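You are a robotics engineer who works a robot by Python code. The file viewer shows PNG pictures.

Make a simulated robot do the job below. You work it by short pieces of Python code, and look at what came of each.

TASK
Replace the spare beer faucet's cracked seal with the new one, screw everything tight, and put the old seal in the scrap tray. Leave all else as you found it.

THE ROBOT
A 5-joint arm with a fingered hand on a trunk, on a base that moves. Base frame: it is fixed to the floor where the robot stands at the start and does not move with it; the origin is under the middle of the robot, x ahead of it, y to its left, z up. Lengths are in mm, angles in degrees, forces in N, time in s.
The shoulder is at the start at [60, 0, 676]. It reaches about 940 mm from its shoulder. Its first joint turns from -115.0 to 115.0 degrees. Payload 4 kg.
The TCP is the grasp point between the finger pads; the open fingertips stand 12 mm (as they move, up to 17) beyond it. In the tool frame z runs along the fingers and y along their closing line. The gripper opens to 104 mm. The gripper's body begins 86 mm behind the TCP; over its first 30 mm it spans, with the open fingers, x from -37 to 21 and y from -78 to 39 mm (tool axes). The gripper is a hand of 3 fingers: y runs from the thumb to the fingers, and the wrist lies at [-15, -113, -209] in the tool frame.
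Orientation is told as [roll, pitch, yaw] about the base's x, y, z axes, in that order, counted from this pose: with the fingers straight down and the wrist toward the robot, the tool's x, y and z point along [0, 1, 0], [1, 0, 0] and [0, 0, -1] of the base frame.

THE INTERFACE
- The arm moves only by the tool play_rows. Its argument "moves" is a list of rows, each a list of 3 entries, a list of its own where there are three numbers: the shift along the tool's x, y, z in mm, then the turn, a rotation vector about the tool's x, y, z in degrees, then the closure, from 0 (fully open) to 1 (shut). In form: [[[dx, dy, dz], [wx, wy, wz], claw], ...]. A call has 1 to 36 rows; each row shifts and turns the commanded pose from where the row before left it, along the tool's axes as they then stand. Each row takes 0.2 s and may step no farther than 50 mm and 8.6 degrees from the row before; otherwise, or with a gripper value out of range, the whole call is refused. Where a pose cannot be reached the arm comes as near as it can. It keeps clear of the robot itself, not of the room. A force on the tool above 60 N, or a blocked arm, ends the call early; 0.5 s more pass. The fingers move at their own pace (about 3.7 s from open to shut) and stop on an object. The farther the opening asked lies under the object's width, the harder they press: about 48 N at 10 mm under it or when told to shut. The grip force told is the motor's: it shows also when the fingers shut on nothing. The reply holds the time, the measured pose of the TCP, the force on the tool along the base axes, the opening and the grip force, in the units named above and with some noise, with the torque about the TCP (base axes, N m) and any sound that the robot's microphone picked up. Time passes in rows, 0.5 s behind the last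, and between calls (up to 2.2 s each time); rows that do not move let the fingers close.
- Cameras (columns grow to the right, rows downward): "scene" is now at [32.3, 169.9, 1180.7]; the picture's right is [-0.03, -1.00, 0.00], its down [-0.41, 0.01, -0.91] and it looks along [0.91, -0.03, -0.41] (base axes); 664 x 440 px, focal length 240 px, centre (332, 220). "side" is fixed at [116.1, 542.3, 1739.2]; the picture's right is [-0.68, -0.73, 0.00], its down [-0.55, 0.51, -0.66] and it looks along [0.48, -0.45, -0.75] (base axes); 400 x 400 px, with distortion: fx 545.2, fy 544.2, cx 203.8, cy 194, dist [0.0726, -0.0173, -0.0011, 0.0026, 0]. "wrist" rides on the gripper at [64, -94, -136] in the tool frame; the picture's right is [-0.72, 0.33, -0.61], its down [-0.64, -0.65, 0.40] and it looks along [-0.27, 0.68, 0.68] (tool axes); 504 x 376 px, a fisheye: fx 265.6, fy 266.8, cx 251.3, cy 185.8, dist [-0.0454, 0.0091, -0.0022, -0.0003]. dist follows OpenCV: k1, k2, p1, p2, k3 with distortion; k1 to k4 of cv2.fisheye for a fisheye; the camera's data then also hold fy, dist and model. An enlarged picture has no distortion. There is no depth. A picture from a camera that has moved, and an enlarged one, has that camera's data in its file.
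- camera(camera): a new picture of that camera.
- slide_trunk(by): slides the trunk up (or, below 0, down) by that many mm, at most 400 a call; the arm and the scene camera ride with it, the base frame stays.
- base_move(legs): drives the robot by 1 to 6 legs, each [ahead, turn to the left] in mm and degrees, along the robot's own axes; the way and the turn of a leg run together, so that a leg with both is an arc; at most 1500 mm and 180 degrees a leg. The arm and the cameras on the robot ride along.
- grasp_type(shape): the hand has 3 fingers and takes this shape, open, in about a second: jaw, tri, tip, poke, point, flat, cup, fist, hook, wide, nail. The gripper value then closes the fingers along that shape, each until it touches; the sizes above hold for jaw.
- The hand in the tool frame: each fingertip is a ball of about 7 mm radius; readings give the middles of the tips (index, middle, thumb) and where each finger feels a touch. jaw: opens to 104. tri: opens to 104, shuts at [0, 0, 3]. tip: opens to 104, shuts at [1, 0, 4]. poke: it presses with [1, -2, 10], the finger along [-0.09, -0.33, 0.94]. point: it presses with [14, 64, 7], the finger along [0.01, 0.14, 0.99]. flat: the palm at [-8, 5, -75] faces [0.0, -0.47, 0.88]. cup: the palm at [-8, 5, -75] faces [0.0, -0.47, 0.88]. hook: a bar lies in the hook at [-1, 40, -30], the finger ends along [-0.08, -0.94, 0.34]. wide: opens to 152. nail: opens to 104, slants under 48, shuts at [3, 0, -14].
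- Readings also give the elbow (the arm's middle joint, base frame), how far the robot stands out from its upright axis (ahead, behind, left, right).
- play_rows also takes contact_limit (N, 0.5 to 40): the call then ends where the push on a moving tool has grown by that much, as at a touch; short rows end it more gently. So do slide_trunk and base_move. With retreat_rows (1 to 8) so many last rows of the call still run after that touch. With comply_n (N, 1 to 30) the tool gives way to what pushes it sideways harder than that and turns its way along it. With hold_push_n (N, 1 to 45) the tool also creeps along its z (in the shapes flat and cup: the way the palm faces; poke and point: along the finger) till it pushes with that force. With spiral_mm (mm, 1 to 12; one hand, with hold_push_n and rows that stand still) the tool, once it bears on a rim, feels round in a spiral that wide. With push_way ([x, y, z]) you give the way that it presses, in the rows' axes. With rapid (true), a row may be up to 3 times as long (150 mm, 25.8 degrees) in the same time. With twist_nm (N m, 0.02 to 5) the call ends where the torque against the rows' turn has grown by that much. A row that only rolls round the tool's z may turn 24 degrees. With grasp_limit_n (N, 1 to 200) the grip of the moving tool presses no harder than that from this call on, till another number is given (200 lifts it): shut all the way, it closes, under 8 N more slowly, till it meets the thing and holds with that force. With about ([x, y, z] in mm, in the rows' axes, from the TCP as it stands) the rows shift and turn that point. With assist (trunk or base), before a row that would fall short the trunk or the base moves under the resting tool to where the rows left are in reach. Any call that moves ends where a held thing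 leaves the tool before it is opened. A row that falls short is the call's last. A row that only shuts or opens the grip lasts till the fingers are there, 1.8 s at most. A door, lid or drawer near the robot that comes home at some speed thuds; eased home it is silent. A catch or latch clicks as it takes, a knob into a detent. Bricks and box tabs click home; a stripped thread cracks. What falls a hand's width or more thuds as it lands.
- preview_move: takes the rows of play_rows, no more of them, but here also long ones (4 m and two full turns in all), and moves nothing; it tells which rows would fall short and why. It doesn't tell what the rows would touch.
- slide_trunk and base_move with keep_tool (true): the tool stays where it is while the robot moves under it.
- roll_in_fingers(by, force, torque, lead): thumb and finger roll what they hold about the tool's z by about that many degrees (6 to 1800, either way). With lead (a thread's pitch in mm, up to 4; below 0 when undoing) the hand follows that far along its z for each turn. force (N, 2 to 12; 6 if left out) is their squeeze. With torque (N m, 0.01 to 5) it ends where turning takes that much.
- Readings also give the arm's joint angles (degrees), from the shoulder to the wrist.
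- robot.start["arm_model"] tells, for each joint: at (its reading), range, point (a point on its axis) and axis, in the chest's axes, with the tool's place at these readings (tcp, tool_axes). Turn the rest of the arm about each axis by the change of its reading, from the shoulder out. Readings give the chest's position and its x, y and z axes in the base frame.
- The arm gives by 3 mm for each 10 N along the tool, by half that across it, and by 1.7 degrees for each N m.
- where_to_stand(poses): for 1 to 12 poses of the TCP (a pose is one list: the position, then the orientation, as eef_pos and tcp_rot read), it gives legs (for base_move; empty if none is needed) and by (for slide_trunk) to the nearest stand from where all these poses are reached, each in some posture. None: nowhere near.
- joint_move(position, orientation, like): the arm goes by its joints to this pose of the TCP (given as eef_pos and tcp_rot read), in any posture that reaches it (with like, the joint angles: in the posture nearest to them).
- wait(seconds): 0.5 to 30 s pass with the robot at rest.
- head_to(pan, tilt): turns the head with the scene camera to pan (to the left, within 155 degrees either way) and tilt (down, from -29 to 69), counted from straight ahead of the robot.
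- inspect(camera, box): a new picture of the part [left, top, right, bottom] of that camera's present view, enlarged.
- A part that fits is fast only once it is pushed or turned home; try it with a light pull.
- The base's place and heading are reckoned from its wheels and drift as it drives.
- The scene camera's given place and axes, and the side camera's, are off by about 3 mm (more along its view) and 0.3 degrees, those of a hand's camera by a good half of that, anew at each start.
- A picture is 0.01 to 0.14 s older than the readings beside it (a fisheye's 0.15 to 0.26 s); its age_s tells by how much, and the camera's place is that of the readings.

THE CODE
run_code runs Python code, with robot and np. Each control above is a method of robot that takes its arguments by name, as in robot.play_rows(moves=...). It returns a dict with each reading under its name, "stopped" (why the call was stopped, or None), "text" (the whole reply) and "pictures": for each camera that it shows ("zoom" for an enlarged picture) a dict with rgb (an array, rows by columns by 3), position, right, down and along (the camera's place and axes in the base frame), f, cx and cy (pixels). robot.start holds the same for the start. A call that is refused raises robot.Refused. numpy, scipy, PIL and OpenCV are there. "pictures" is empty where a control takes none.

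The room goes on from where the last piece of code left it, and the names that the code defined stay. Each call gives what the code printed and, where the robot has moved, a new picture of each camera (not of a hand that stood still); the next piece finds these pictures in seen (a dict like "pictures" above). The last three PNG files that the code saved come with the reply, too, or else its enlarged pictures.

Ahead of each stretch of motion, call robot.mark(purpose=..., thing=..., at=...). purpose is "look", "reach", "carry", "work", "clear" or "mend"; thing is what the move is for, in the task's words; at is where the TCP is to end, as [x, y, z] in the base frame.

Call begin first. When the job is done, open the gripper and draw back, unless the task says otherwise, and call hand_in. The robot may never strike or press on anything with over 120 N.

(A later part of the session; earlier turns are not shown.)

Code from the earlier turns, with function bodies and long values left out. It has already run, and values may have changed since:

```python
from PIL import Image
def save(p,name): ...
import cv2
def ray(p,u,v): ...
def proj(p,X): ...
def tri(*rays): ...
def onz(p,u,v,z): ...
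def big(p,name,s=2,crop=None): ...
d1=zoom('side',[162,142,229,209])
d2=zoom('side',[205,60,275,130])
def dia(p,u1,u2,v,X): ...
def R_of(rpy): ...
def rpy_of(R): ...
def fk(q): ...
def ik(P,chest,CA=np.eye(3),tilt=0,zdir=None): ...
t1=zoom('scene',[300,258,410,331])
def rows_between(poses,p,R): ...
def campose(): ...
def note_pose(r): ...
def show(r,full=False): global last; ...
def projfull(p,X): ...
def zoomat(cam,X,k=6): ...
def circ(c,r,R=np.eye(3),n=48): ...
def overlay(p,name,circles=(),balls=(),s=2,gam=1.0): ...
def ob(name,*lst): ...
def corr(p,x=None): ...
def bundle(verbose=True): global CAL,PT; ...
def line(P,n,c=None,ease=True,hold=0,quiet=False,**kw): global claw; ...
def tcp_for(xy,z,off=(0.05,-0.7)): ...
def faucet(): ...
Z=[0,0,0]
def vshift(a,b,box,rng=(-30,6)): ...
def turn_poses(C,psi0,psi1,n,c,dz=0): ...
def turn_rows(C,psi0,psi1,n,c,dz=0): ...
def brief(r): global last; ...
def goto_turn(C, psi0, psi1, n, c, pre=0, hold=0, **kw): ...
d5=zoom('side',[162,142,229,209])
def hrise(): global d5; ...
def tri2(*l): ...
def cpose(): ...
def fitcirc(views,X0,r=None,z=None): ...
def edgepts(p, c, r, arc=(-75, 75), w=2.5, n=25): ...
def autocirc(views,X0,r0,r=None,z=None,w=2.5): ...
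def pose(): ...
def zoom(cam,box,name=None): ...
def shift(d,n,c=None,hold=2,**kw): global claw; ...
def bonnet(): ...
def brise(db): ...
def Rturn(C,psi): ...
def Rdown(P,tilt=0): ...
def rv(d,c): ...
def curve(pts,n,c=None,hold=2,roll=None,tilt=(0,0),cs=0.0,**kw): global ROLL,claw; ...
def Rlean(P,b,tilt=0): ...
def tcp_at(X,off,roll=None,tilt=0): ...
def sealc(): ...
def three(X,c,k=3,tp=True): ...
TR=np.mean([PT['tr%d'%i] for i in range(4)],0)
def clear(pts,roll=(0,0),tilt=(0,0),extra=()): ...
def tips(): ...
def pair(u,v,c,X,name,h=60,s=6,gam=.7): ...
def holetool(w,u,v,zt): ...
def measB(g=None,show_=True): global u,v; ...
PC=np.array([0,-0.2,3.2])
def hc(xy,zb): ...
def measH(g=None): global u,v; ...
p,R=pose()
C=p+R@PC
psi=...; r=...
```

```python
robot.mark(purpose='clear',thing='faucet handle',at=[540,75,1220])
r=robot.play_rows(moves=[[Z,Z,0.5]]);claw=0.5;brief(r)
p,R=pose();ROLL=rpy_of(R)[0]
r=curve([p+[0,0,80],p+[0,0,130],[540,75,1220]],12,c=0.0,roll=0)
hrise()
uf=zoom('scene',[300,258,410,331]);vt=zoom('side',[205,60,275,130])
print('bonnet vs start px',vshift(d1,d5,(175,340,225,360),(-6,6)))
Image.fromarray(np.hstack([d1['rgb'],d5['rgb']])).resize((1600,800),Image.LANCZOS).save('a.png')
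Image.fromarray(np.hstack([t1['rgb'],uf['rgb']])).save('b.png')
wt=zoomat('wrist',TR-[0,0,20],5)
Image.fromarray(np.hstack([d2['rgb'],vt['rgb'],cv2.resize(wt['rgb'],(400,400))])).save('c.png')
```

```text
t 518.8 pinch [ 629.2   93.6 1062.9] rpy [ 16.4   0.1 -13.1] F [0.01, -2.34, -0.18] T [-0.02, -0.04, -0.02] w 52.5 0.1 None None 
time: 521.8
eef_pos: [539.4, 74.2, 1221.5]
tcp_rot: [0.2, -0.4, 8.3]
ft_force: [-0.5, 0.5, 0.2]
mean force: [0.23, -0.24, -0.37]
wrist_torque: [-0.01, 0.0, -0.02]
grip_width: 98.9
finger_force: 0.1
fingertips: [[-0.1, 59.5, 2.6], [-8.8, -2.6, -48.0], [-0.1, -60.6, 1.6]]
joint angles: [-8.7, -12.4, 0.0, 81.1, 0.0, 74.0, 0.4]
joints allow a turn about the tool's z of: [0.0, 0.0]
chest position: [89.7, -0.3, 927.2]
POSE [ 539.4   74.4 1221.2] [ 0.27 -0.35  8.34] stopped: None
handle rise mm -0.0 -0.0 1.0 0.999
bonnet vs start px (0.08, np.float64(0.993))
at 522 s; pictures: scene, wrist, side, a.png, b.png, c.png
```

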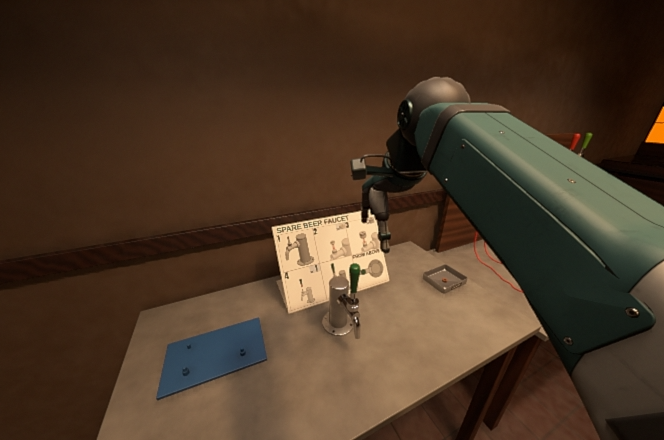

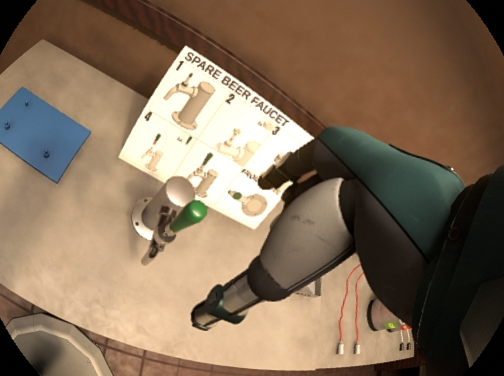

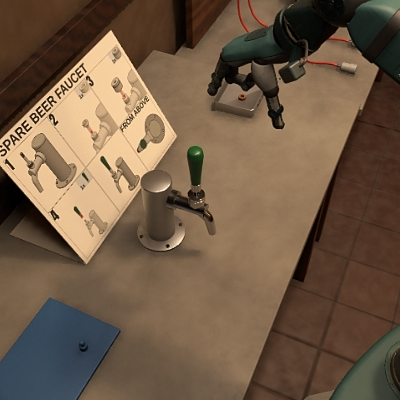

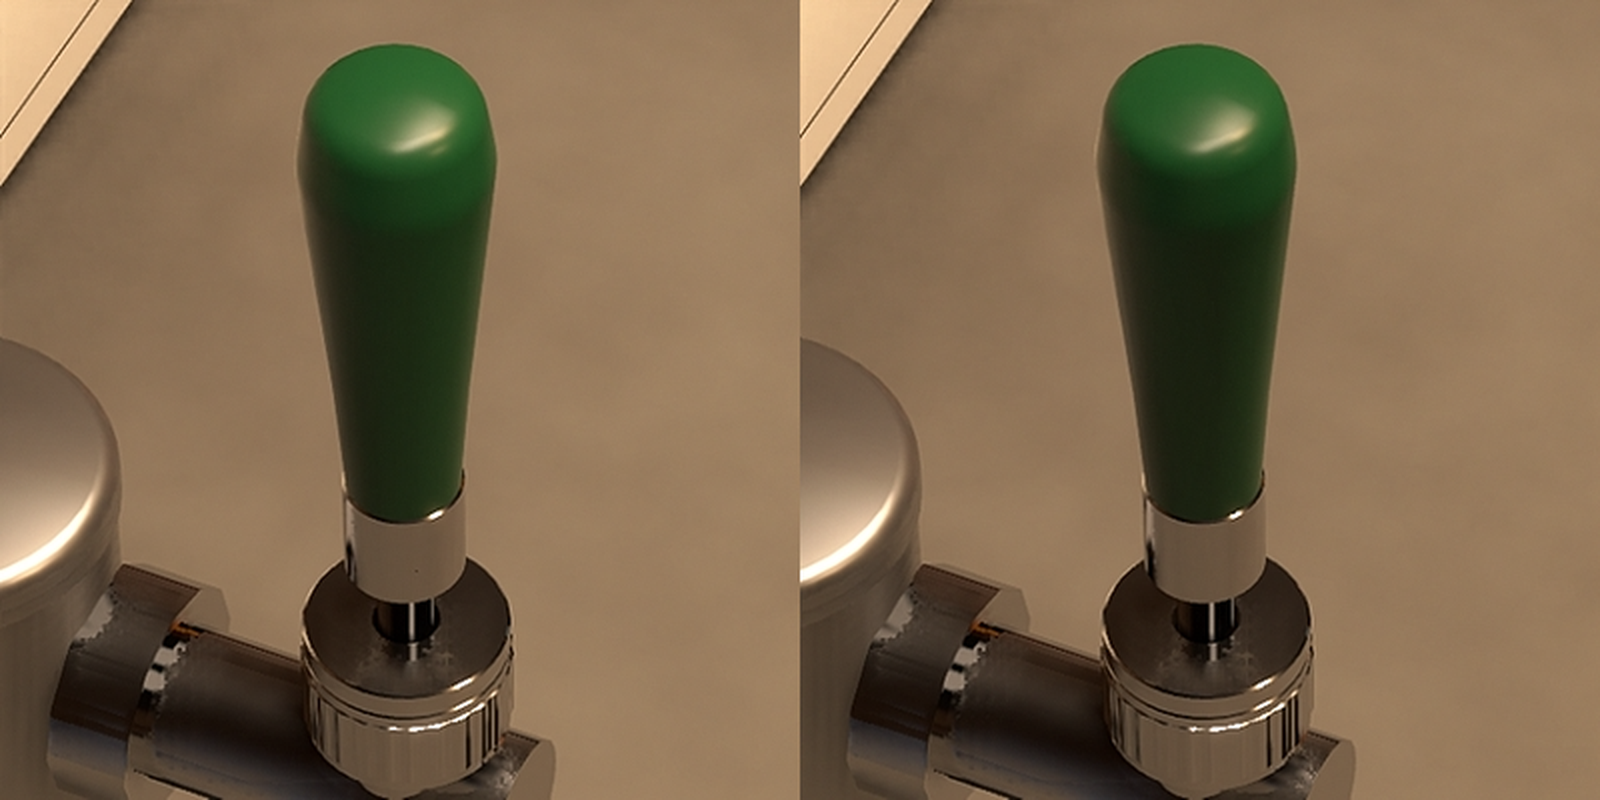

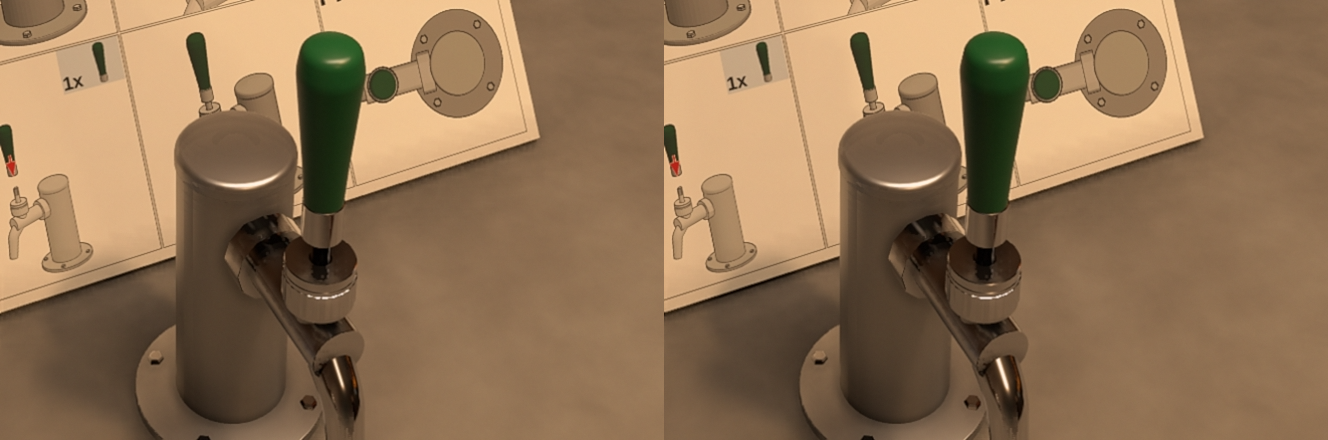

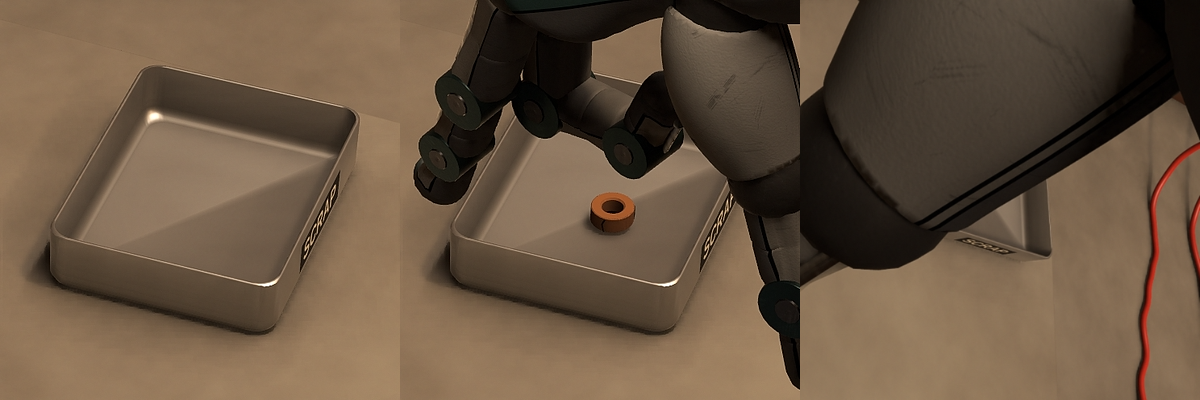

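Request:
hand_in()

```text
Handed in.
```

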